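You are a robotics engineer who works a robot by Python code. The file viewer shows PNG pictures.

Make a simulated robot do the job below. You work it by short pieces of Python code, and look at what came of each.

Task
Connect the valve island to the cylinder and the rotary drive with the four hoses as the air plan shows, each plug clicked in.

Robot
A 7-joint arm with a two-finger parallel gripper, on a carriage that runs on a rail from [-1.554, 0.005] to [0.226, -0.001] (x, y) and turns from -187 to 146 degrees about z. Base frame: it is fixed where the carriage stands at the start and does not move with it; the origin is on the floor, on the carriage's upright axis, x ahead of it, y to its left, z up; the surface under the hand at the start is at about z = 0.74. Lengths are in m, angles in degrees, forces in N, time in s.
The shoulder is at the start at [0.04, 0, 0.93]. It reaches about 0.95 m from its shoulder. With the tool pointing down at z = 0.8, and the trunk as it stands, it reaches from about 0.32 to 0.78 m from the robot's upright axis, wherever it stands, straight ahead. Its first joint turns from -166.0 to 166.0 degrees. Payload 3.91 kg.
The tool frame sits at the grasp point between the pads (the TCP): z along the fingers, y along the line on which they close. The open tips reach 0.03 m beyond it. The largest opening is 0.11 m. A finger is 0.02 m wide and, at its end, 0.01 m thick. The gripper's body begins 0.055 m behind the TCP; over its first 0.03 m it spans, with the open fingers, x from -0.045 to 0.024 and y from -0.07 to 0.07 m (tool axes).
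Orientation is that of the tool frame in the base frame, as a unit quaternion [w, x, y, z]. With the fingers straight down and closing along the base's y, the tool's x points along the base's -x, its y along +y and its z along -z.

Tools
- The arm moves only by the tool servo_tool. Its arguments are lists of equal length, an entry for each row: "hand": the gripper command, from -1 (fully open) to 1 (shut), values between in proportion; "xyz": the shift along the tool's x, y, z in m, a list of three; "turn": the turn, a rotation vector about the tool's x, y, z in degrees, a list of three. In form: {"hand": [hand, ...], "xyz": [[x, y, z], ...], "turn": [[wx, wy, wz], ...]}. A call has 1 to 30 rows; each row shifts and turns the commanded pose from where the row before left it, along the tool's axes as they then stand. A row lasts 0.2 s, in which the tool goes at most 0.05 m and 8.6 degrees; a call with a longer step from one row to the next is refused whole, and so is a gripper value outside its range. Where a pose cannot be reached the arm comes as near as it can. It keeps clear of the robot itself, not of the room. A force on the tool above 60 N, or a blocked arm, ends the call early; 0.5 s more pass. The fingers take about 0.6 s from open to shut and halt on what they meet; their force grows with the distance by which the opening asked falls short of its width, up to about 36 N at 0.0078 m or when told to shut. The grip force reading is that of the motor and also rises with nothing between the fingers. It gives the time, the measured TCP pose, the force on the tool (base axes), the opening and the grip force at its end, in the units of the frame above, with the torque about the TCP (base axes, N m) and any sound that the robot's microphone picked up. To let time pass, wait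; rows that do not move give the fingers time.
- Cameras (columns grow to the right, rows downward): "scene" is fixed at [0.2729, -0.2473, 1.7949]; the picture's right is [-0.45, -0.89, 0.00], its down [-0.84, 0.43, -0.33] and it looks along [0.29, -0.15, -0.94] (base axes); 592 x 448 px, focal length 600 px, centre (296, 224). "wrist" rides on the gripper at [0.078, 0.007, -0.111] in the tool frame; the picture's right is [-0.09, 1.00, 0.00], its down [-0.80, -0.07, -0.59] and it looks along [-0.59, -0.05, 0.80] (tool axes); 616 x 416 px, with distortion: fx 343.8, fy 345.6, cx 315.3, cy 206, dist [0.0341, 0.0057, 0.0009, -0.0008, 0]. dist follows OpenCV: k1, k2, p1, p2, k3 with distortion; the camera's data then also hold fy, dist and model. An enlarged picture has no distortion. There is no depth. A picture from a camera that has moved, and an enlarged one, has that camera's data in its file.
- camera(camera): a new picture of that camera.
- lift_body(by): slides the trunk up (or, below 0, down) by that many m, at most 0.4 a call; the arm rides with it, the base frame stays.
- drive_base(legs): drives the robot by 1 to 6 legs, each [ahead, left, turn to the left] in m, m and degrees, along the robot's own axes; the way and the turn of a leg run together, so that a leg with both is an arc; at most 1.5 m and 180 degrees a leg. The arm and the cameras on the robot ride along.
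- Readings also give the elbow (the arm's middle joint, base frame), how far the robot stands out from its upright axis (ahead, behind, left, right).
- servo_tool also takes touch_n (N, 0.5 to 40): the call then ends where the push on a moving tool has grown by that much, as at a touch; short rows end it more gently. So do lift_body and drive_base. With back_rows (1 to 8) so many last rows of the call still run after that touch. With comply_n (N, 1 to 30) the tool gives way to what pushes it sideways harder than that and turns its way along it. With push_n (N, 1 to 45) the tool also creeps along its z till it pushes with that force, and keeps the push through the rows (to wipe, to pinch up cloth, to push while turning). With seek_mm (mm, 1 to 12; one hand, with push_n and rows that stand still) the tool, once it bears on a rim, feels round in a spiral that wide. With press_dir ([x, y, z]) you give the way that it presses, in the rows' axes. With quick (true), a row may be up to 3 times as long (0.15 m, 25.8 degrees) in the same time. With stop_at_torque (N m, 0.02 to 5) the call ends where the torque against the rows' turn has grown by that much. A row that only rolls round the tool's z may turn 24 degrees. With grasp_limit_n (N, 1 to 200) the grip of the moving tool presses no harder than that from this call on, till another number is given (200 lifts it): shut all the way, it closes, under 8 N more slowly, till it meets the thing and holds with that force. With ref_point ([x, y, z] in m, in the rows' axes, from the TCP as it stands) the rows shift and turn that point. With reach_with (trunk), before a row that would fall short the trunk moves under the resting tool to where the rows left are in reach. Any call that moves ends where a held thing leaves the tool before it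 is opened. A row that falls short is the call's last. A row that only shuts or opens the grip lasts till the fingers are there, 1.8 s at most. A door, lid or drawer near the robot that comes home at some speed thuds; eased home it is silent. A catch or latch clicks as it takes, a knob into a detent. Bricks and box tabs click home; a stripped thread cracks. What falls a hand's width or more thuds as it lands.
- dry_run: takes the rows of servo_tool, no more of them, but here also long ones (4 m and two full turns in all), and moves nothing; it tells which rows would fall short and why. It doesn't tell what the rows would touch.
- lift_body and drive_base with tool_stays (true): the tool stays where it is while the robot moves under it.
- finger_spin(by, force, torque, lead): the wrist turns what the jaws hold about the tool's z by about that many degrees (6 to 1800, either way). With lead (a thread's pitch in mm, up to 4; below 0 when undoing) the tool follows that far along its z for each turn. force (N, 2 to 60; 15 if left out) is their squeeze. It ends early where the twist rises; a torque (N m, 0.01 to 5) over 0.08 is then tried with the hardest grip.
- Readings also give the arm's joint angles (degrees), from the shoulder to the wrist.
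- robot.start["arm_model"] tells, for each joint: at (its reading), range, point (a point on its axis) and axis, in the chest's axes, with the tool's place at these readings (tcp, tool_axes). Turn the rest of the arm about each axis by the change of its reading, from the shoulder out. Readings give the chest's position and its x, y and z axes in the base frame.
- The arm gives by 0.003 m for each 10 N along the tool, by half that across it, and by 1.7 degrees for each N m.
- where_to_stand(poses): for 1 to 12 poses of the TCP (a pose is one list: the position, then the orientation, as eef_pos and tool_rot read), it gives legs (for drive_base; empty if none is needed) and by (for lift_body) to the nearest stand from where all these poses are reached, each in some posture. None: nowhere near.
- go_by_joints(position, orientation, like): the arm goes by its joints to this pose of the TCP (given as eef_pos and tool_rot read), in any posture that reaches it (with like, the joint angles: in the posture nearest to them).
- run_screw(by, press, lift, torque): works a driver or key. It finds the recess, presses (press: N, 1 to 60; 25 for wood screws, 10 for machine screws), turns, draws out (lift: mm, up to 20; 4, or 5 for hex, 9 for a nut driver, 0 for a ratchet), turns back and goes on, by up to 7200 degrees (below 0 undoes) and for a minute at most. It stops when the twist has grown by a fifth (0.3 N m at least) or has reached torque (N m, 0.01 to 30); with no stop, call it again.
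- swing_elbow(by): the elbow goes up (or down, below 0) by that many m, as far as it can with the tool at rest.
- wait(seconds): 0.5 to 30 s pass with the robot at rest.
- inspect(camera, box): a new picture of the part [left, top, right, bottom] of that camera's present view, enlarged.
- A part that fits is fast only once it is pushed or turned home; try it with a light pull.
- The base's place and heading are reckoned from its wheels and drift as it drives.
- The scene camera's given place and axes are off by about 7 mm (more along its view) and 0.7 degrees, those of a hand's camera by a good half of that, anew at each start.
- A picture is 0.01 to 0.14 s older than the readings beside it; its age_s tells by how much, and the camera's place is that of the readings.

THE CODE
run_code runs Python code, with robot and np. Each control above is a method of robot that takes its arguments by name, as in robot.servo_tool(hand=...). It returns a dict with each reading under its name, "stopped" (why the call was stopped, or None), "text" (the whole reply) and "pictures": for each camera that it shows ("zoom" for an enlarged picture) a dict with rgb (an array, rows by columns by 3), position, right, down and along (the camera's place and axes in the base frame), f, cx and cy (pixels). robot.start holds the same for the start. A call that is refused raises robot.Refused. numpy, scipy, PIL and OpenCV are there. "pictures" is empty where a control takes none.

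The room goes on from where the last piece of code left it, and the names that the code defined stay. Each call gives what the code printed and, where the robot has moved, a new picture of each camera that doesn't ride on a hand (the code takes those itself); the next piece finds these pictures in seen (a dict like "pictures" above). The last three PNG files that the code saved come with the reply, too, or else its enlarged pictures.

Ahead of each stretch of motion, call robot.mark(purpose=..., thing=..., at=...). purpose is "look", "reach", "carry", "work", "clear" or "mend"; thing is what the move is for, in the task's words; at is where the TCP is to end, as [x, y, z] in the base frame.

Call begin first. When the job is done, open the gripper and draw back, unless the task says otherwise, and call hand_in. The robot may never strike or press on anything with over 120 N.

Request:
begin()

```text
The code runs in /workdir/runs/start0.
time_s: 0.0
eef_pos: [0.1505, -0.4433, 1.0791]
tool_rot: [0.0, 0.0, 1.0, 0.0]
wrist_force: [0.3, 0.5, -0.2]
ft_torque: [-0.02, 0.04, -0.01]
finger_gap: 0.1098
grip_force: 0.0
joint angles: [55.5, 9.5, -23.8, 89.8, 3.9, 81.6, -79.6]
elbow: [0.0815, -0.0895, 1.298]
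trunk travel left (down, up): [-0.375, 0.215]
robot x, y, heading: [0.0016, 0.0009, 0.2]
stands out: [0.436, 1.765, 0.225, 0.513]
chest position: [0.0003, -0.0003, 0.9308]
chest axes: [[1.0, 0.0, 0.0], [0.0, 1.0, 0.0], [0.0, 0.0, 1.0]]
at 0 s; pictures: scene
```

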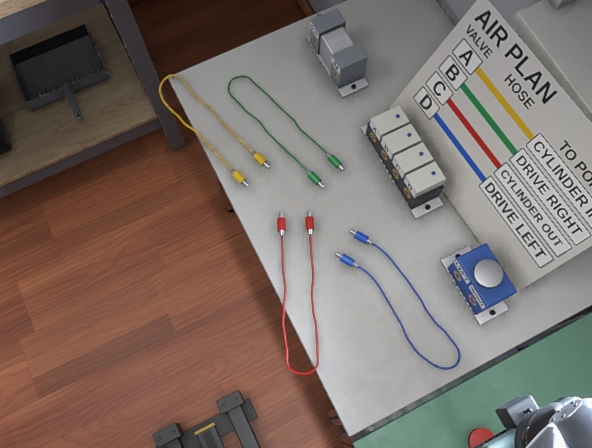

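```python
import numpy as np, cv2
from PIL import Image
print(robot.start.keys())
print(robot.start['text'] if 'text' in robot.start else '')
print(robot.start['arm_model'])
def save(p,name,scale=1):
    im=Image.fromarray(p['rgb'])
    if scale!=1: im=im.resize((int(im.width*scale),int(im.height*scale)),Image.LANCZOS)
    im.save(name)
r=robot.camera(camera='wrist'); w=r['pictures']['wrist']; save(w,'w0.png')
print({k:v for k,v in w.items() if k!='rgb'})
r=robot.inspect(camera='scene',box=[380,0,592,290]); z=r['pictures']['zoom']; save(z,'z0.png'); print(z['rgb'].shape,{k:v for k,v in z.items() if k!='rgb'})
r=robot.inspect(camera='scene',box=[340,90,480,230]); z=r['pictures']['zoom']; save(z,'z1.png')
```

```text
dict_keys(['stopped', 'text', 'time_s', 'eef_pos', 'tool_rot', 'wrist_force', 'ft_torque', 'finger_gap', 'grip_force', 'joint angles', 'elbow', 'trunk travel left (down, up)', 'robot x, y, heading', 'stands out', 'chest position', 'chest axes', 'pictures', 'arm_model'])
time_s: 0.0
eef_pos: [0.1505, -0.4433, 1.0791]
tool_rot: [0.0, 0.0, 1.0, 0.0]
wrist_force: [0.3, 0.5, -0.2]
ft_torque: [-0.02, 0.04, -0.01]
finger_gap: 0.1098
grip_force: 0.0
joint angles: [55.5, 9.5, -23.8, 89.8, 3.9, 81.6, -79.6]
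elbow: [0.0815, -0.0895, 1.298]
trunk travel left (down, up): [-0.375, 0.215]
robot x, y, heading: [0.0016, 0.0009, 0.2]
stands out: [0.436, 1.765, 0.225, 0.513]
chest position: [0.0003, -0.0003, 0.9308]
chest axes: [[1.0, 0.0, 0.0], [0.0, 1.0, 0.0], [0.0, 0.0, 1.0]]
{'at': [55.45, 9.48, -23.82, 89.76, 3.88, 81.58, -79.56], 'range': [[-164.0, 164.0], [-84.0, 118.0], [-147.0, 147.0], [2.0, 147.0], [-164.0, 164.0], [-115.0, 115.0], [-172.0, 172.0]], 'point': [[0.04, 0.0, -0.16], [0.04, 0.0, 0.0], [0.0507, -0.0155, 0.1124], [0.0823, -0.0883, 0.3691], [0.1065, -0.2054, 0.3895], [0.1504, -0.4435, 0.3537], [0.1504, -0.4435, 0.2837]], 'axis': [[0.0, 0.0, -1.0], [0.8237, 0.5671, 0.0], [0.0934, -0.1357, 0.9863], [0.9794, 0.1907, -0.0665], [0.1795, -0.9728, -0.1466], [0.9834, 0.1814, 0.0003], [0.0003, 0.0002, -1.0]], 'slides': [False, False, False, False, False, False, False], 'tcp': [0.1504, -0.4435, 0.1487], 'tool_axes': [[-1.0, -0.0001, -0.0003], [-0.0001, 1.0, 0.0002], [0.0003, 0.0002, -1.0]]}
{'position': array([ 0.0731, -0.4366,  1.1882]), 'right': array([ 8.710e-02,  9.962e-01, -5.000e-04]), 'down': array([ 0.8006, -0.0697,  0.5951]), 'along': array([ 0.5928, -0.0522, -0.8036]), 'f': 343.8, 'cx': 315.3, 'cy': 206.0, 'fy': 345.6, 'dist': array([ 0.0341,  0.0057,  0.0009, -0.0008,  0.    ]), 'model': 'radial', 'age_s': 0.037}
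(448, 592, 3) {'position': array([ 0.2729, -0.2473,  1.7949]), 'right': array([-0.4513, -0.8924,  0.    ]), 'down': array([-0.8425,  0.4261, -0.3294]), 'along': array([ 0.294 , -0.1487, -0.9442]), 'f': 927.6, 'cx': 134.7, 'cy': 346.0, 'age_s': 0.099}
at 0 s; pictures: w0.png, z0.png, z1.png
```

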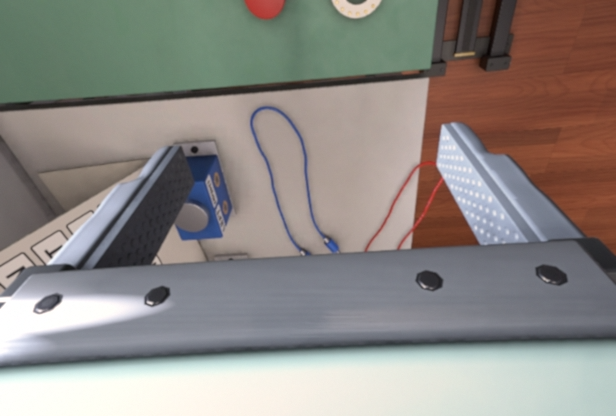

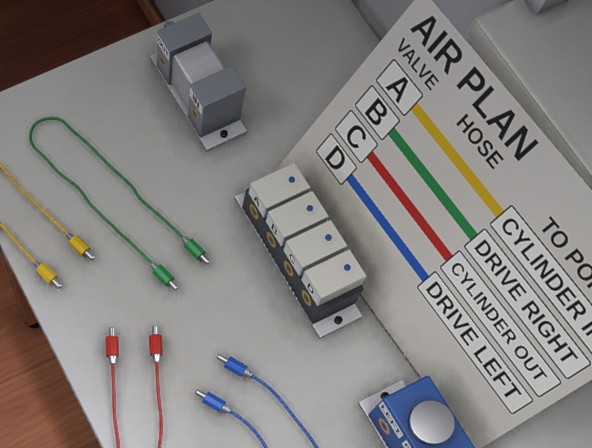

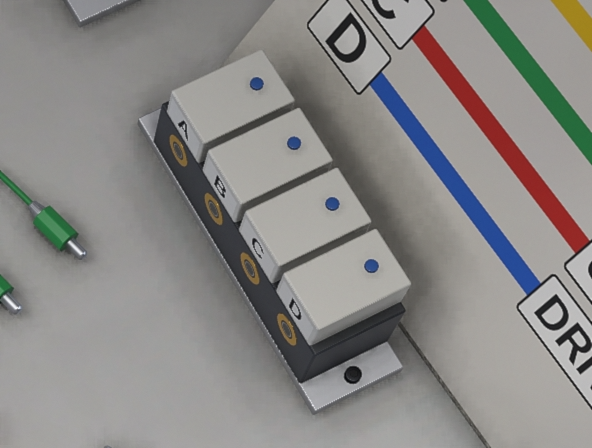

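```python
def zoom(box,name,cam='scene'):
    r=robot.inspect(camera=cam,box=box); z=r['pictures']['zoom']; save(z,name); return z
Zc=zoom([290,0,400,100],'z0.png')
Zd=zoom([425,230,545,330],'z1.png')
Zv=zoom([350,100,460,220],'z2.png')
for z in (Zc,Zd,Zv): print({k:v for k,v in z.items() if k!='rgb'})
```

```text
{'position': array([ 0.2729, -0.2473,  1.7949]), 'right': array([-0.4513, -0.8924,  0.    ]), 'down': array([-0.8425,  0.4261, -0.3294]), 'along': array([ 0.294 , -0.1487, -0.9442]), 'f': 2689.9, 'cx': 76.5, 'cy': 1003.5, 'age_s': 0.099}
{'position': array([ 0.2729, -0.2473,  1.7949]), 'right': array([-0.4513, -0.8924,  0.    ]), 'down': array([-0.8425,  0.4261, -0.3294]), 'along': array([ 0.294 , -0.1487, -0.9442]), 'f': 2689.9, 'cx': -550.7, 'cy': -26.9, 'age_s': 0.099}
{'position': array([ 0.2729, -0.2473,  1.7949]), 'right': array([-0.4513, -0.8924,  0.    ]), 'down': array([-0.8425,  0.4261, -0.3294]), 'along': array([ 0.294 , -0.1487, -0.9442]), 'f': 2241.6, 'cx': -110.9, 'cy': 462.9, 'age_s': 0.099}
at 0 s; pictures: z0.png, z1.png, z2.png
```

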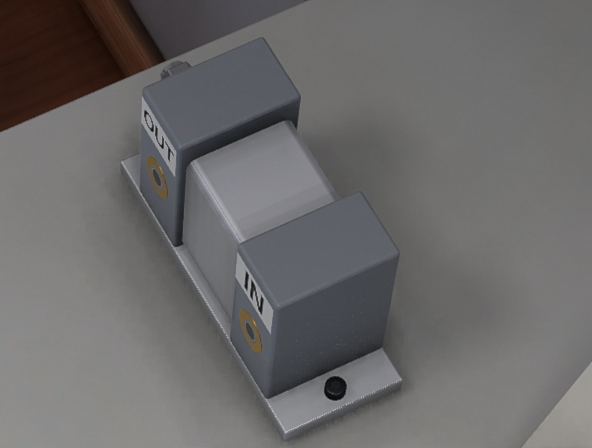

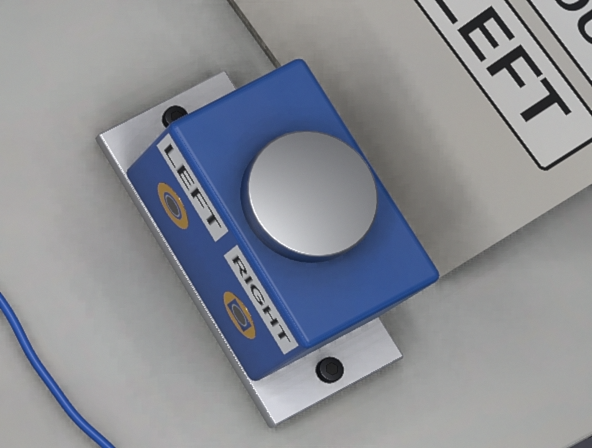

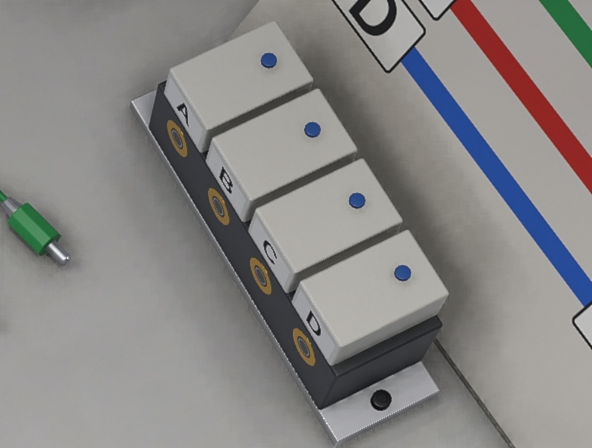

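```python
Zy=zoom([210,130,290,200],'z0.png')
Zg=zoom([285,135,365,200],'z1.png')
Zr=zoom([265,200,385,285],'z2.png')
```

```text
at 0 s; pictures: z0.png, z1.png, z2.png
```

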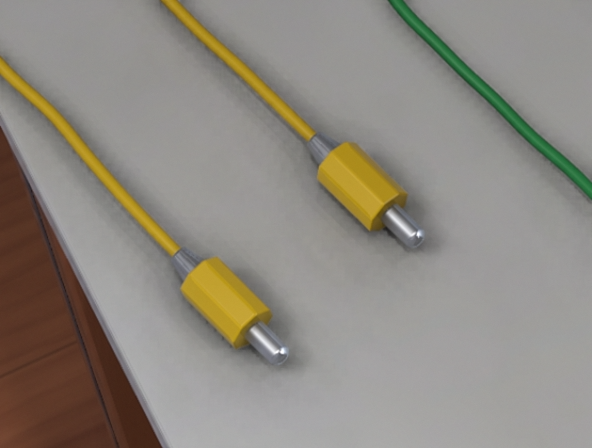

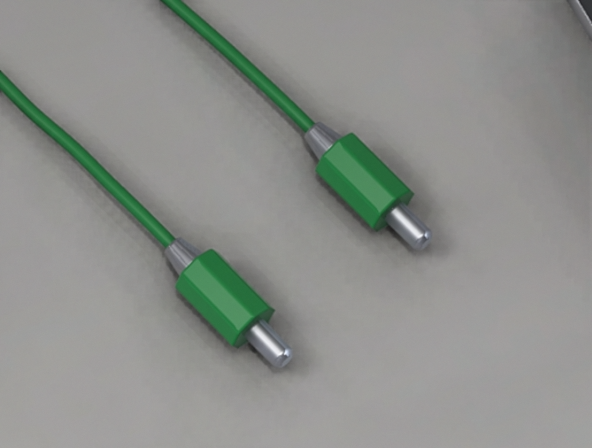

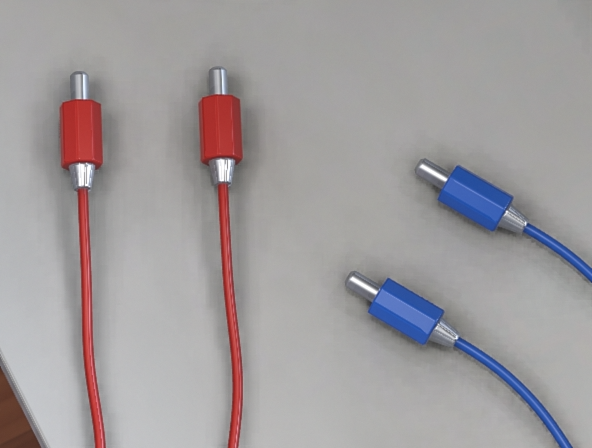

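```python
S0=robot.start['pictures']['scene']
def ray(p,u,v):
    if 'dist' in p and p.get('dist') is not None:
        K=np.array([[p['f'],0,p['cx']],[0,p.get('fy',p['f']),p['cy']],[0,0,1.]])
        x,y=cv2.undistortPoints(np.array([[[u,v]]],float),K,np.array(p['dist']))[0,0]
    else:
        x=(u-p['cx'])/p['f']; y=(v-p['cy'])/p.get('fy',p['f'])
    d=np.array(p['along'])+x*np.array(p['right'])+y*np.array(p['down'])
    return np.array(p['position']),d/np.linalg.norm(d)
def bp(p,u,v,z):
    o,d=ray(p,u,v); return o+d*(z-o[2])/d[2]
def proj(p,P):
    P=np.atleast_2d(P)-np.array(p['position'])
    x=P@np.array(p['right']);y=P@np.array(p['down']);z=P@np.array(p['along'])
    x=x/z;y=y/z
    if p.get('dist') is not None:
        k1,k2,p1,p2,k3=p['dist']; r2=x*x+y*y; f=1+k1*r2+k2*r2**2+k3*r2**3
        x,y=x*f+2*p1*x*y+p2*(r2+2*x*x), y*f+p1*(r2+2*y*y)+2*p2*x*y
    return np.c_[x*p['f']+p['cx'],y*p.get('fy',p['f'])+p['cy']]
def topdown(p,x0,x1,y0,y1,z,res=0.001,name='td.png',grid=0.05):
    # up = +x, left = +y
    xs=np.arange(x1,x0,-res); ys=np.arange(y1,y0,-res)
    X,Y=np.meshgrid(xs,ys,indexing='ij')
    uv=proj(p,np.c_[X.ravel(),Y.ravel(),np.full(X.size,z)]).astype(np.float32)
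    im=cv2.remap(p['rgb'],uv[:,0].reshape(X.shape),uv[:,1].reshape(X.shape),cv2.INTER_CUBIC)
    im=np.ascontiguousarray(im)
    if grid:
        for gx in np.arange(np.ceil(x0/grid)*grid,x1,grid):
            r=int(round((x1-gx)/res)); cv2.line(im,(0,r),(12,r),(255,255,0),1); cv2.putText(im,'%.2f'%gx,(14,r+4),0,0.4,(255,255,0),1)
            for gy in np.arange(np.ceil(y0/grid)*grid,y1,grid):
                c=int(round((y1-gy)/res)); cv2.circle(im,(c,r),1,(255,0,255),-1)
        for gy in np.arange(np.ceil(y0/grid)*grid,y1,grid):
            c=int(round((y1-gy)/res)); cv2.putText(im,'%.2f'%gy,(c-18,12),0,0.35,(255,255,0),1)
    Image.fromarray(im).save(name); return im
topdown(S0,0.1,1.15,-0.9,0.15,0.74,name='td.png');
for nm,z,pts in [('yel',Zy,[(227,301),(280,355),(362,187),(416,239)]),('grn',Zg,[(225,297),(285,357),(365,181),(423,240)]),('red/blue',Zr,[(82,133),(79,72),(221,127),(217,67),(476,197),(419,164),(407,312),(348,278)])]:
    for u,v in pts: print(nm,(u,v),bp(z,u,v,0.748).round(4))
```

```text
yel (227, 301) [ 0.7318 -0.3586  0.748 ]
yel (280, 355) [ 0.709  -0.3652  0.748 ]
yel (362, 187) [ 0.7473 -0.4105  0.748 ]
yel (416, 239) [ 0.7246 -0.4174  0.748 ]
grn (225, 297) [ 0.6652 -0.4855  0.748 ]
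grn (285, 357) [ 0.6419 -0.4919  0.748 ]
grn (365, 181) [ 0.6788 -0.5364  0.748 ]
grn (423, 240) [ 0.6557 -0.5422  0.748 ]
red/blue (82, 133) [ 0.6107 -0.3884  0.748 ]
red/blue (79, 72) [ 0.6331 -0.3982  0.748 ]
red/blue (221, 127) [ 0.5894 -0.436   0.748 ]
red/blue (217, 67) [ 0.6114 -0.4456  0.748 ]
red/blue (476, 197) [ 0.5221 -0.5079  0.748 ]
red/blue (419, 164) [ 0.5431 -0.4952  0.748 ]
red/blue (407, 312) [ 0.4947 -0.4639  0.748 ]
red/blue (348, 278) [ 0.5159 -0.4507  0.748 ]
at 0 s; pictures: td.png
```

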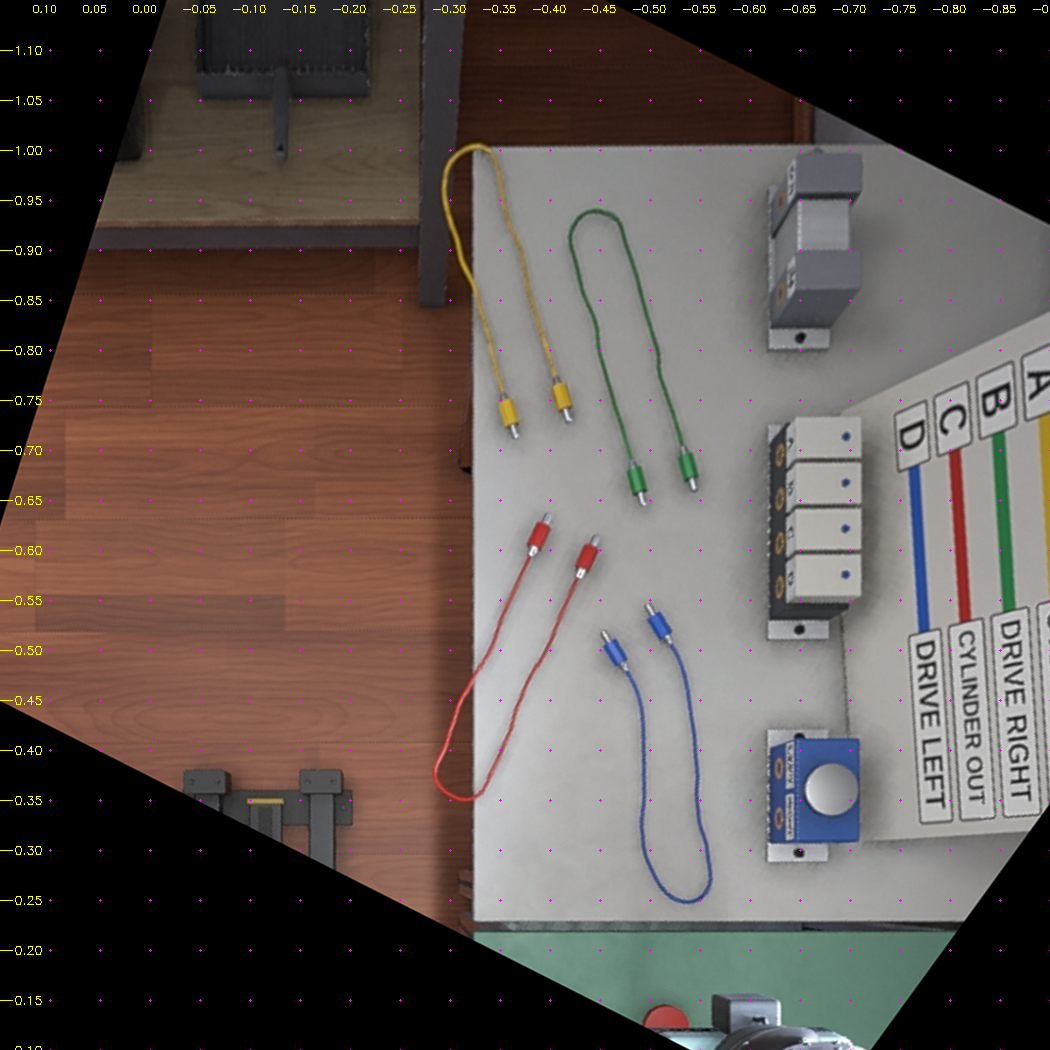

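```python
W0=w
Zw1=zoom([160,120,300,265],'z0.png',cam='wrist')
Zw2=zoom([280,180,400,265],'z1.png',cam='wrist')
Zw3=zoom([340,40,470,200],'z2.png',cam='wrist')
```

```text
at 0 s; pictures: z0.png, z1.png, z2.png
```

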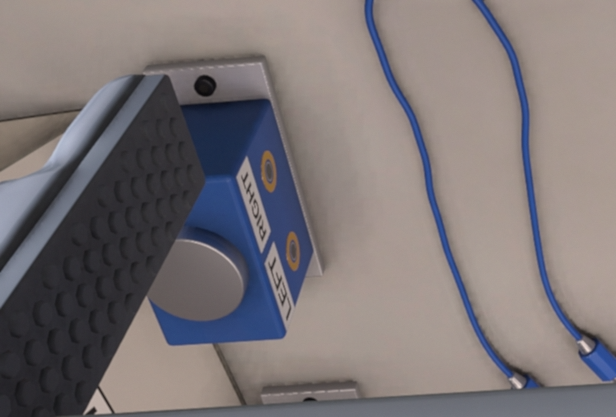

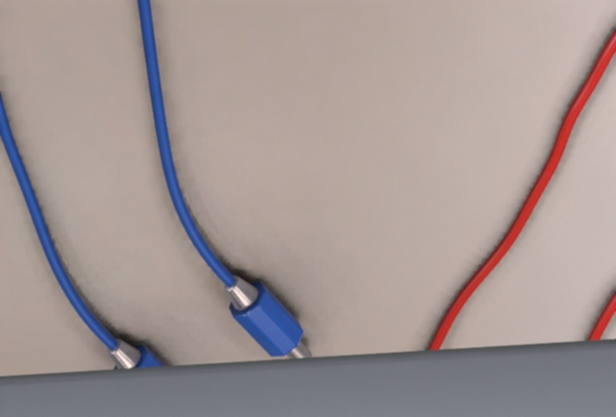

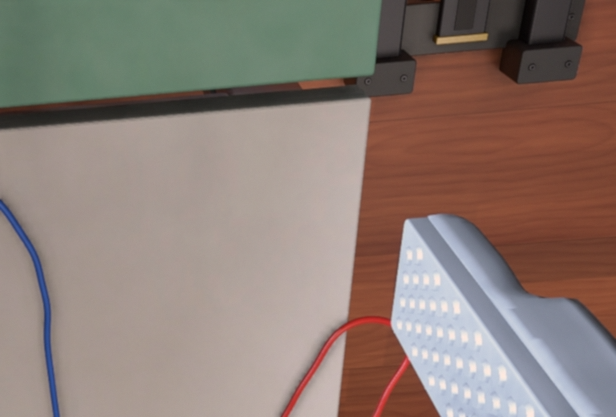

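```python
def tri(obs):
    A=np.zeros((3,3));b=np.zeros(3);rs=[]
    for p,u,v in obs:
        o,d=ray(p,u,v);M=np.eye(3)-np.outer(d,d);A+=M;b+=M@o;rs.append((o,M))
    X=np.linalg.solve(A,b)
    return X,[round(float(np.linalg.norm(M@(X-o))),4) for o,M in rs]
print('RIGHT',tri([(Zd,239,314),(Zw1,268.5,171)]))
print('LEFT',tri([(Zd,172,205),(Zw1,293,251)]))
print('screw',tri([(Zd,330,369),(Zw1,205,85)]))
print('plate corner',tri([(Zd,273,425),(Zw1,264,61)]))
print('plate corner2',tri([(Zd,97,137),(Zw1,321,275)]))
print('top corner',tri([(Zd,173,127),(Zw1,283,337)]))
print('blue plug',tri([(Zr,407,312),(Zw2,268,319)]))
print('blue boot',tri([(Zr,456,341),(Zw2,233,284)]))
print('table corner',tri([(S0,349,435),(Zw3,370,97)]))
```

```text
RIGHT (array([ 0.33069388, -0.61335201,  0.75855272]), [0.0084, 0.0084])
LEFT (array([ 0.37926065, -0.61177021,  0.76239832]), [0.0084, 0.0084])
screw (array([ 0.29776563, -0.64757333,  0.72088804]), [0.0083, 0.0083])
plate corner (array([ 0.28836948, -0.61460943,  0.71942127]), [0.0092, 0.0092])
plate corner2 (array([ 0.42056854, -0.61145784,  0.73084785]), [0.0079, 0.0079])
top corner (array([ 0.40073297, -0.61243194,  0.80715995]), [0.0081, 0.0081])
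blue plug (array([ 0.49225776, -0.45402252,  0.74449959]), [0.0107, 0.0107])
blue boot (array([ 0.47478286, -0.46509628,  0.74399215]), [0.0105, 0.0105])
table corner (array([ 0.22253702, -0.31553753,  0.74596488]), [0.0124, 0.0124])
at 0 s; pictures: none, as the robot has not moved
```

```python
from scipy.spatial.transform import Rotation as Rot, Slerp
import pickle
def mosaic(cam,box,k=4):
    base=robot.camera(camera=cam)['pictures'][cam]
    H,W=base['rgb'].shape[:2]
    l,t,r_,b=box
    out=np.zeros((int((b-t)*k),int((r_-l)*k),3),np.uint8)
    m={kk:base[kk] for kk in ('position','right','down','along')}
    m['f']=base['f']*k; m['cx']=(base['cx']-l)*k; m['cy']=(base['cy']-t)*k
    tw,th=W/k,H/k
    nx=int(np.ceil((r_-l)/(tw*0.9))); ny=int(np.ceil((b-t)/(th*0.9)))
    U,V=np.meshgrid(np.arange(out.shape[1]),np.arange(out.shape[0]))
    D=np.array(m['along'])+((U-m['cx'])/m['f'])[...,None]*np.array(m['right'])+((V-m['cy'])/m['f'])[...,None]*np.array(m['down'])
    best=np.full(U.shape,-1e9)
    for x0 in (np.linspace(l,r_-tw,nx) if nx>1 else [l]):
        for y0 in (np.linspace(t,b-th,ny) if ny>1 else [t]):
            x0=max(0,min(W-tw,x0)); y0=max(0,min(H-th,y0))
            z=robot.inspect(camera=cam,box=[int(round(x0)),int(round(y0)),int(round(x0+tw)),int(round(y0+th))])['pictures']['zoom']
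            uv=proj(z,np.array(z['position'])+D.reshape(-1,3)).astype(np.float32)
            u=uv[:,0].reshape(U.shape); v=uv[:,1].reshape(U.shape)
            sc=np.minimum(np.minimum(u,W-1-u),np.minimum(v,H-1-v))
            im=cv2.remap(z['rgb'],u,v,cv2.INTER_LINEAR)
            mk=(sc>best)&(sc>=0); out[mk]=im[mk]; best[mk]=sc[mk]
    m['rgb']=out
    return m
M0=mosaic('scene',[140,0,540,448],4)
topdown(M0,0.2,1.03,-0.75,-0.26,0.74,res=0.0007,name='td.png');
R0=Rot.from_quat([0,1,0,0]).as_matrix(); P0=np.array(robot.start['eef_pos'])
def to_tool(p,P,R):
    q=dict(p); q['position']=R.T@(np.array(p['position'])-P)
    for k in ('right','down','along'): q[k]=R.T@np.array(p[k])
    return q
Zf1=zoom([415,105,560,255],'z1.png',cam='wrist'); Zf2=zoom([70,125,215,275],'z2.png',cam='wrist')
print({k:v for k,v in to_tool(W0,P0,R0).items() if k!='rgb'})
```

```text
{'position': array([ 0.0774,  0.0067, -0.1091]), 'right': array([-8.710e-02,  9.962e-01,  5.000e-04]), 'down': array([-0.8006, -0.0697, -0.5951]), 'along': array([-0.5928, -0.0522,  0.8036]), 'f': 343.8, 'cx': 315.3, 'cy': 206.0, 'fy': 345.6, 'dist': array([ 0.0341,  0.0057,  0.0009, -0.0008,  0.    ]), 'model': 'radial', 'age_s': 0.037}
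at 0 s; pictures: td.png, z1.png, z2.png
```

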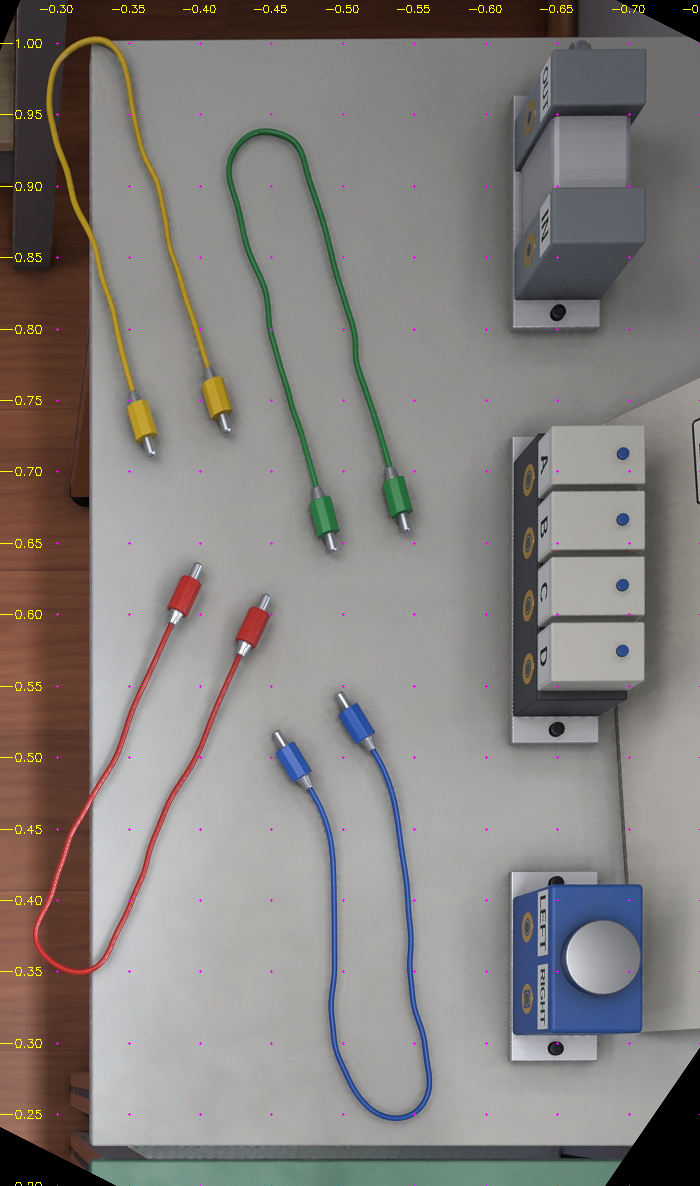

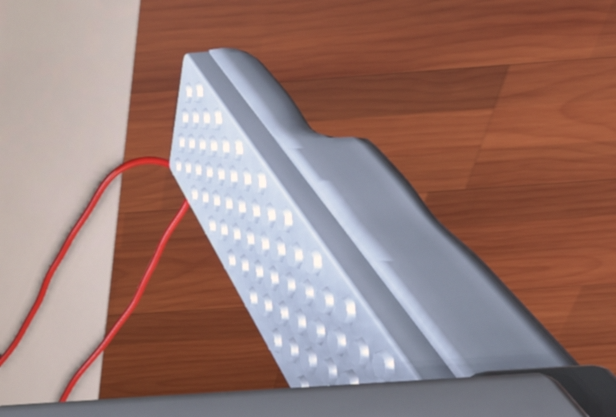

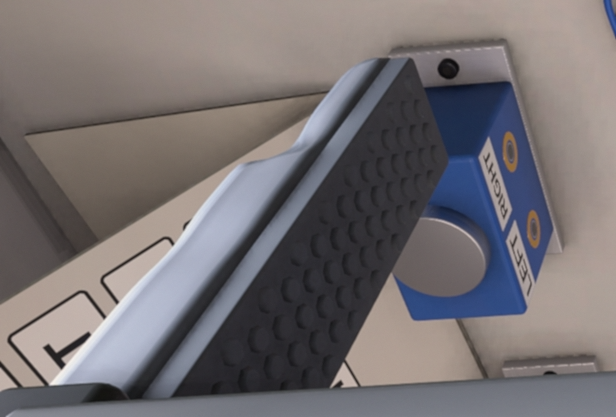

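```python
def bpl(p,u,v,n,c):
    o,d=ray(p,u,v); n=np.array(n,float); return o+d*(c-o@n)/(d@n)
T1=to_tool(Zf1,P0,R0);T2=to_tool(Zf2,P0,R0)
for u,v in [(186,54),(170,164),(414,378),(290,386)]: print('R',bpl(T1,u,v,[0,1,0],0.055).round(4))
for u,v in [(411,58),(448,158),(174,396),(330,388)]: print('L',bpl(T2,u,v,[0,1,0],-0.055).round(4))
print({k:v for k,v in T1.items() if k!='rgb'})
print({k:v for k,v in T2.items() if k!='rgb'})
# arm model
AM=robot.start['arm_model']
def fk(q,chest=np.array([0.226,0,0.9308])):
    R=np.eye(3);t=np.zeros(3);pts=[]
    for i in range(7):
        a=np.array(AM['axis'][i]);a=a/np.linalg.norm(a);p=np.array(AM['point'][i])
        pts.append(R@p+t+chest)
        Ri=Rot.from_rotvec(a*np.radians(q[i]-AM['at'][i])).as_matrix()
        t=R@(p-Ri@p)+t; R=R@Ri
    return R@np.array(AM['tcp'])+t+chest, R@np.array(AM['tool_axes']).T, np.array(pts)
def Rg(head,th,roll=0):
    # head: heading of the pin (deg); th: lean of the fingers toward the pin; roll about the pin
    d=np.array([np.cos(np.radians(head)),np.sin(np.radians(head)),0])
    x=-d; z=np.array([0,0,-1.]); y=np.cross(z,x)
    R=np.c_[x,y,z]@Rot.from_euler('y',-th,degrees=True).as_matrix()
    return Rot.from_rotvec(d*np.radians(roll)).as_matrix()@R
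def quat(R):
    q=Rot.from_matrix(R).as_quat(); return [float(q[3]),float(q[0]),float(q[1]),float(q[2])]
print(Rg(-90,30,30).round(3))
for nm,P,h,th,ro in [('b1',(0.522,-0.508,0.745),31,25,0),('LEFT',(0.38,-0.60,0.775),-90,25,0),('g',(0.679,-0.536,0.745),196,25,0),('y',(0.747,-0.41,0.745),196,25,0),('A',(0.685,-0.60,0.775),-90,25,0),('IN',(0.835,-0.60,0.775),-90,25,0),('IN',(0.835,-0.60,0.775),-90,25,20),('OUT',(0.928,-0.60,0.775),-90,30,45),('OUT',(0.928,-0.60,0.775),-90,40,30),('OUT',(0.928,-0.60,0.775),-90,40,40),('OUT',(0.928,-0.60,0.775),-90,25,45)]:
    R=Rg(h,th,ro); p=np.array(P)-0.02*R[:,2]
    r=robot.where_to_stand(poses=[[float(a) for a in p]+quat(R)])
    print(nm,th,ro,r['text'].replace('\n',' | '))
```

```text
R [0.0136 0.055  0.0287]
R [-0.0056  0.055   0.029 ]
R [ 0.0128  0.055  -0.0429]
R [-0.0067  0.055  -0.0229]
L [ 0.0166 -0.055   0.0219]
L [-0.0015 -0.055   0.0226]
L [ 0.0172 -0.055  -0.0472]
L [-0.0019 -0.055  -0.0279]
{'position': array([ 0.0774,  0.0067, -0.1091]), 'right': array([-8.710e-02,  9.962e-01,  5.000e-04]), 'down': array([-0.8006, -0.0697, -0.5951]), 'along': array([-0.5928, -0.0522,  0.8036]), 'f': 965.3, 'cx': -169.3, 'cy': 280.8, 'age_s': 0.037}
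{'position': array([ 0.0774,  0.0067, -0.1091]), 'right': array([-8.710e-02,  9.962e-01,  5.000e-04]), 'down': array([-0.8006, -0.0697, -0.5951]), 'along': array([-0.5928, -0.0522,  0.8036]), 'f': 965.8, 'cx': 785.9, 'cy': 225.3, 'age_s': 0.037}
[[ 0.25   0.866  0.433]
 [ 0.866  0.    -0.5  ]
 [-0.433  0.5   -0.75 ]]
b1 25 0 legs: [[0.2284, -0.0008, 0.0]] | by: 0.0
LEFT 25 0 legs: [[0.0784, -0.0003, 0.0]] | by: 0.0
g 25 0 legs: [[0.2302, -0.0008, 0.0], [0.0, 0.0, -30.0]] | by: 0.0
y 25 0 legs: [[0.2302, -0.0008, 0.0]] | by: 0.0
A 25 0 legs: [[0.2302, -0.0008, 0.0]] | by: 0.0
IN 25 0 legs: None | by: None
IN 25 20 legs: [[0.2302, -0.0008, 0.0], [0.0, 0.0, -15.0]] | by: 0.0
OUT 30 45 legs: [[0.2302, -0.0008, 0.0], [0.0, 0.0, -15.0]] | by: 0.0
OUT 40 30 legs: None | by: None
OUT 40 40 legs: [[0.2302, -0.0008, 0.0], [0.0, 0.0, -15.0]] | by: 0.0
OUT 25 45 legs: None | by: None
at 0 s; pictures: scene
```

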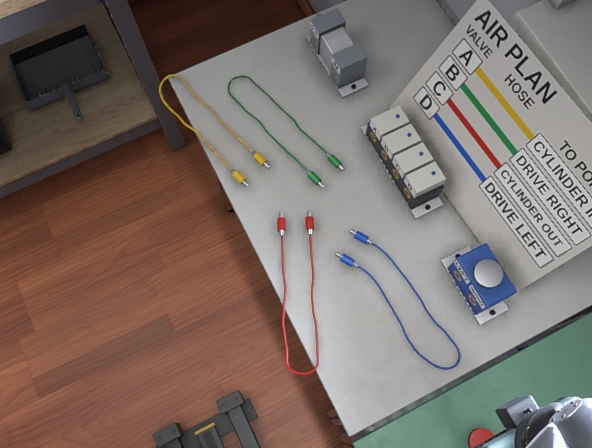

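```python
from scipy.optimize import least_squares
for q4 in (2,5,10,15,20,25,30,40,50):
    p,R,pts=fk([0,0,0,q4,0,0,0]); print(q4,np.linalg.norm(pts[5]-pts[1]).round(4),end='; ')
print()
def sw(P,h,th,ro,hd=-35,zs=0.931):
    R=Rg(h,th,ro); Wp=np.array(P)-0.225*R[:,2]
    sh=np.array([0.226+0.04*np.cos(np.radians(hd)),-0.001+0.04*np.sin(np.radians(hd)),zs])
    return np.linalg.norm(Wp-sh).round(3)
for nm,P,h,th,ro in [('b1',(0.522,-0.508,0.745),31,25,0),('LEFT',(0.38,-0.60,0.775),-90,25,0),('g',(0.679,-0.536,0.745),196,25,0),('g',(0.679,-0.536,0.745),196,15,0),('y',(0.747,-0.41,0.745),196,25,0),('A',(0.685,-0.60,0.775),-90,25,0),('A',(0.685,-0.60,0.775),-90,15,0),('IN',(0.835,-0.60,0.775),-90,25,0),('IN',(0.835,-0.60,0.775),-90,25,20),('IN',(0.835,-0.60,0.775),-90,20,30),('OUT',(0.928,-0.60,0.775),-90,30,45),('OUT',(0.928,-0.60,0.775),-90,40,30),('OUT',(0.928,-0.60,0.775),-90,40,40),('OUT',(0.928,-0.60,0.775),-90,25,45),('OUT',(0.928,-0.60,0.775),-90,35,45)]:
    print(nm,th,ro,[sw(P,h,th,ro,hd) for hd in (0,-20,-30,-40)])
```

```text
2 0.7412; 5 0.7426; 10 0.7438; 15 0.7436; 20 0.7419; 25 0.7389; 30 0.7344; 40 0.7213; 50 0.7027; 
b1 25 0 [np.float64(0.583), np.float64(0.571), np.float64(0.566), np.float64(0.562)]
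LEFT 25 0 [np.float64(0.519), np.float64(0.506), np.float64(0.501), np.float64(0.496)]
g 25 0 [np.float64(0.717), np.float64(0.709), np.float64(0.706), np.float64(0.705)]
g 15 0 [np.float64(0.7), np.float64(0.692), np.float64(0.689), np.float64(0.688)]
y 25 0 [np.float64(0.689), np.float64(0.683), np.float64(0.682), np.float64(0.683)]
A 25 0 [np.float64(0.657), np.float64(0.648), np.float64(0.645), np.float64(0.644)]
A 15 0 [np.float64(0.687), np.float64(0.678), np.float64(0.675), np.float64(0.673)]
IN 25 0 [np.float64(0.762), np.float64(0.754), np.float64(0.753), np.float64(0.752)]
IN 25 20 [np.float64(0.71), np.float64(0.702), np.float64(0.7), np.float64(0.699)]
IN 20 30 [np.float64(0.698), np.float64(0.69), np.float64(0.687), np.float64(0.686)]
OUT 30 45 [np.float64(0.715), np.float64(0.708), np.float64(0.706), np.float64(0.705)]
OUT 40 30 [np.float64(0.734), np.float64(0.727), np.float64(0.726), np.float64(0.725)]
OUT 40 40 [np.float64(0.715), np.float64(0.708), np.float64(0.706), np.float64(0.706)]
OUT 25 45 [np.float64(0.723), np.float64(0.715), np.float64(0.713), np.float64(0.712)]
OUT 35 45 [np.float64(0.71), np.float64(0.703), np.float64(0.701), np.float64(0.701)]
at 0 s; pictures: none, as the robot has not moved
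```

```python
ST={}
def upd(r,pr=True):
    ST['r']=r
    ST['p']=np.array(r['eef_pos'],float); q=r['tool_rot']
    ST['R']=Rot.from_quat([q[1],q[2],q[3],q[0]]).as_matrix()
    if pr: print(r['text'])
    return r
robot.mark(purpose='reach',thing='blue hose plug',at=[0.378,-0.444,1.079])
r=upd(robot.drive_base(legs=[[0.228,-0.0008,0.0]]))
print(r.keys())
W1=robot.camera(camera='wrist')['pictures']['wrist']; save(W1,'w0.png')
```

```text
time_s: 1.9
eef_pos: [0.3765, -0.4441, 1.08]
tool_rot: [0.0, 0.0, 1.0, 0.0]
wrist_force: [0.1, -0.3, -1.1]
ft_torque: [-0.01, -0.02, -0.02]
finger_gap: 0.1098
grip_force: 0.1
joint angles: [55.5, 9.5, -23.8, 89.8, 3.9, 81.6, -79.6]
elbow: [0.3062, -0.09, 1.2989]
trunk travel left (down, up): [-0.375, 0.215]
robot x, y, heading: [0.222, -0.0025, -0.0]
stands out: [0.211, 1.99, 0.225, 0.513]
chest position: [0.2249, 0.0, 0.9303]
chest axes: [[1.0, 0.0, -0.0001], [0.0, 1.0, 0.0], [0.0001, 0.0, 1.0]]
dict_keys(['stopped', 'text', 'time_s', 'eef_pos', 'tool_rot', 'wrist_force', 'ft_torque', 'finger_gap', 'grip_force', 'joint angles', 'elbow', 'trunk travel left (down, up)', 'robot x, y, heading', 'stands out', 'chest position', 'chest axes', 'pictures'])
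at 2 s; pictures: scene, w0.png
```

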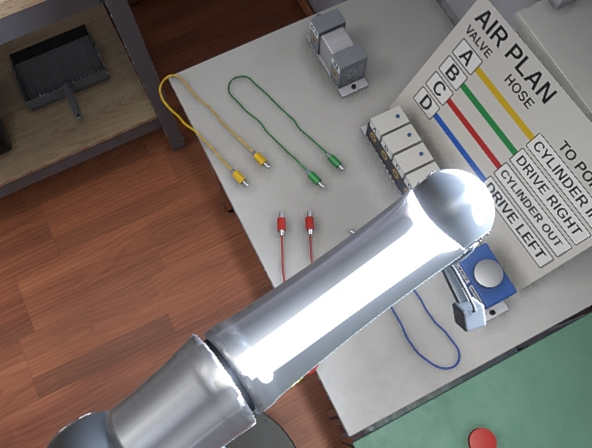

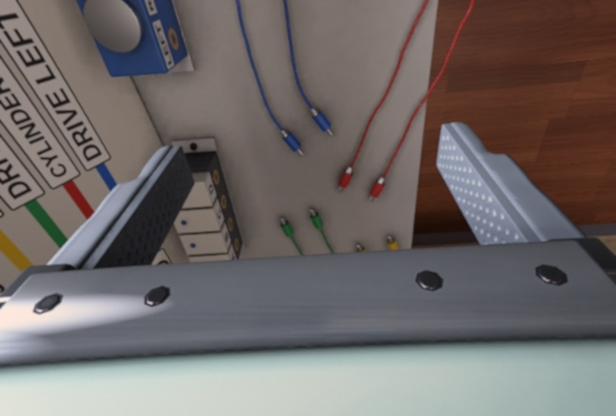

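```python
VIEWS=[]
def wview(name=None,box=[100,0,540,270],k=3):
    m=mosaic('wrist',box,k); m['P']=ST['p'].copy(); m['R']=ST['R'].copy(); m['gap']=ST['r']['finger_gap']
    VIEWS.append(m)
    if name: save(m,name)
    return m
V1=wview('w0.png',box=[70,0,500,270],k=3)
def rows_from(poses,p0=None,R0=None):
    p=ST['p'] if p0 is None else p0; R=ST['R'] if R0 is None else R0
    xyz=[];turn=[]
    for q,Q in poses:
        xyz.append([float(a) for a in R.T@(q-p)]); turn.append([float(a) for a in np.degrees(Rot.from_matrix(R.T@Q).as_rotvec())]); p,R=q,Q
    return xyz,turn
def dry(poses):
    xyz,turn=rows_from(poses)
    r=robot.dry_run(hand=[-1]*len(xyz),xyz=xyz,turn=turn); return r['text']
def tcp(P,R,d=0.02): return np.array(P,float)-d*R[:,2]
for nm,P,h,th,ro in [('b1',(0.522,-0.508,0.745),31,25,0),('LEFT',(0.38,-0.60,0.775),-90,25,0),('g',(0.679,-0.536,0.745),196,25,0),('g',(0.679,-0.536,0.745),196,15,0),('y',(0.747,-0.41,0.745),196,25,0),('IN',(0.835,-0.60,0.775),-90,25,20),('IN',(0.835,-0.60,0.775),-90,25,0),('OUT',(0.928,-0.605,0.775),-90,30,45),('OUT',(0.928,-0.605,0.775),-90,35,45),('OUT',(0.928,-0.605,0.775),-90,35,38),('OUT',(0.928,-0.605,0.775),-90,30,35)]:
    R=Rg(h,th,ro); print(nm,th,ro,dry([(tcp(P,R),R)]).replace('\n',' | '))
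```

```text
b1 25 0 every row is in reach
LEFT 25 0 every row is in reach
g 25 0 every row is in reach
g 15 0 every row is in reach
y 25 0 every row is in reach
IN 25 20 every row is in reach
IN 25 0 would fall short: row 1 (row 1: the arm is stretched; short by 0.023 m and 4.0 degrees; no clear posture reaches the last pose from here; it does with the tool turned by [-21.0, -19.0, 9.0] degrees about the base axes; with reach_with the robot looks for a place from which the rows are in reach)
OUT 30 45 every row is in reach
OUT 35 45 every row is in reach
OUT 35 38 every row is in reach
OUT 30 35 every row is in reach
at 2 s; pictures: scene, w0.png
```

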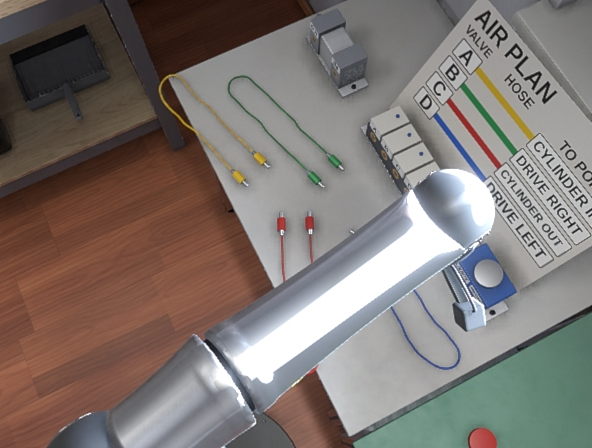

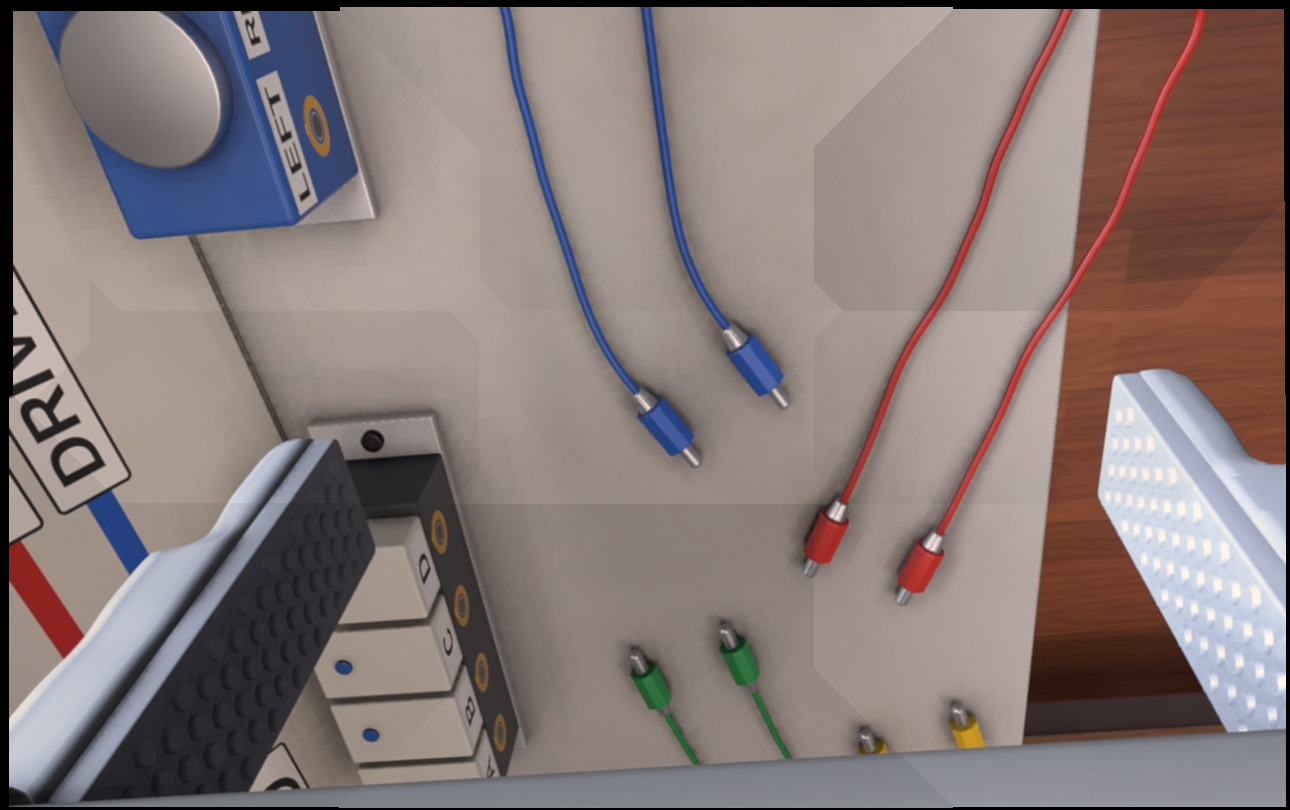

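```python
def hsvmask(rgb,col):
    h=cv2.cvtColor(rgb,cv2.COLOR_RGB2HSV).astype(int); H,S,V=h[...,0],h[...,1],h[...,2]
    if col=='ring': m=(H>=10)&(H<=26)&(S>105)&(V>60)
    if col=='blue': m=(H>=100)&(H<=125)&(S>100)&(V>35)
    if col=='red': m=((H<=5)|(H>=170))&(S>120)&(V>45)
    if col=='green': m=(H>=50)&(H<=85)&(S>90)&(V>25)
    if col=='yellow': m=(H>=17)&(H<=32)&(S>140)&(V>60)
    if col=='dark': m=(V<60)
    return m.astype(np.uint8)
def blob(p,uv,col,rad,op=0,dbg=None):
    u,v=int(uv[0]),int(uv[1]); rad=int(rad)
    l,t=max(0,u-rad),max(0,v-rad); sub=p['rgb'][t:v+rad,l:u+rad]
    if sub.size==0: return None
    m=hsvmask(sub,col)
    if op: m=cv2.morphologyEx(m,cv2.MORPH_OPEN,cv2.getStructuringElement(cv2.MORPH_ELLIPSE,(op,op)))
    if col=='ring': m=cv2.morphologyEx(m,cv2.MORPH_CLOSE,np.ones((5,5),np.uint8))
    cs,_=cv2.findContours(m,cv2.RETR_EXTERNAL,cv2.CHAIN_APPROX_NONE)
    if not cs: return None
    hs=[cv2.convexHull(c) for c in cs]; amax=max(cv2.contourArea(h) for h in hs)
    if amax<5: return None
    cand=[]
    for h in hs:
        if cv2.contourArea(h)>0.4*amax:
            M=cv2.moments(h); c=np.array([M['m10']/M['m00']+l,M['m01']/M['m00']+t]); cand.append((np.linalg.norm(c-uv),c,h))
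    _,c,h=min(cand,key=lambda a:a[0])
    if dbg is not None:
        cv2.polylines(dbg,[h+np.array([l,t])],True,(255,0,255),1); cv2.circle(dbg,(int(round(c[0])),int(round(c[1]))),1,(0,255,255),-1)
    return c
PT={'RIGHT':(0.330,-0.617,0.773),'LEFT':(0.378,-0.617,0.773),'D':(0.553,-0.618,0.773),'C':(0.595,-0.618,0.773),'B':(0.637,-0.618,0.773),'A':(0.680,-0.618,0.773),'IN':(0.837,-0.618,0.773),'OUT':(0.926,-0.618,0.773),
 'b1':(0.5221,-0.5079,0.748),'b2':(0.4947,-0.4639,0.748),'r1':(0.6107,-0.3884,0.748),'r2':(0.5894,-0.436,0.748),'g1':(0.6652,-0.4855,0.748),'g2':(0.6788,-0.5364,0.748),'y1':(0.7318,-0.3586,0.748),'y2':(0.7473,-0.4105,0.748)}
PT={k:np.array(v) for k,v in PT.items()}
PORTS=['RIGHT','LEFT','D','C','B','A','IN','OUT']
COL={'b':'blue','r':'red','g':'green','y':'yellow'}
def colof(k): return 'ring' if k in PORTS else COL[k[0]]
OBS=[] # (view, name, uv)
dbg=M0['rgb'].copy()
for k in PT:
    c=blob(M0,proj(M0,PT[k])[0],colof(k),45,op=0 if k in PORTS else 5,dbg=dbg); OBS.append((M0,k,c))
Image.fromarray(dbg[50:1300,300:1500]).save('z0.png')
dbg=V1['rgb'].copy()
for k,uv in {'LEFT':(316,125),'D':(438,531),'C':(461,605),'B':(482,672),'A':(500,732),'b1':(666,427),'b2':(755,366),'r2':(825,538),'r1':(920,568),'g2':(650,688),'g1':(740,662)}.items():
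    c=blob(V1,np.array(uv),colof(k),45,op=0 if k in PORTS else 5,dbg=dbg); OBS.append((V1,k,c))
Image.fromarray(dbg).save('z1.png')
for zz in (Zw1,Zw2,Zw3,Zf1,Zf2): zz['P']=P0; zz['R']=R0
OBS.append((Zw1,'RIGHT',blob(Zw1,np.array([268,171]),'ring',35)))
OBS.append((Zw1,'LEFT',blob(Zw1,np.array([293,251]),'ring',35)))
OBS.append((Zw2,'b2',blob(Zw2,np.array([268,319]),'blue',60,op=5)))
for o in OBS: print(o[1],o[2].round(1),end='; ')
```

```text
RIGHT [1334.3 1197.6]; LEFT [1270.  1103.2]; D [1068.7  771.2]; C [1022.5  695.2]; B [977.2 620.5]; A [933.  547.7]; IN [776.9 287.3]; OUT [700.7 170.1]; b1 [884.5 948.9]; b2 [ 828.4 1040.6]; r1 [565.4 896.3]; r2 [678.3 892.1]; g1 [696.7 711.8]; g2 [778.  644.6]; y1 [395.5 708. ]; y2 [480.1 635.7]; LEFT [315.8 125.3]; D [438.7 531.8]; C [460.8 605.3]; B [481.  671.8]; A [499.4 732.5]; b1 [666.6 426.7]; b2 [755.8 365.5]; r2 [824.6 537.7]; r1 [919.4 567.6]; g2 [651.8 686.3]; g1 [740.3 661.8]; RIGHT [267.9 171.1]; LEFT [292.3 261.8]; b2 [267.4 321.3];
at 2 s; pictures: z0.png, z1.png
```

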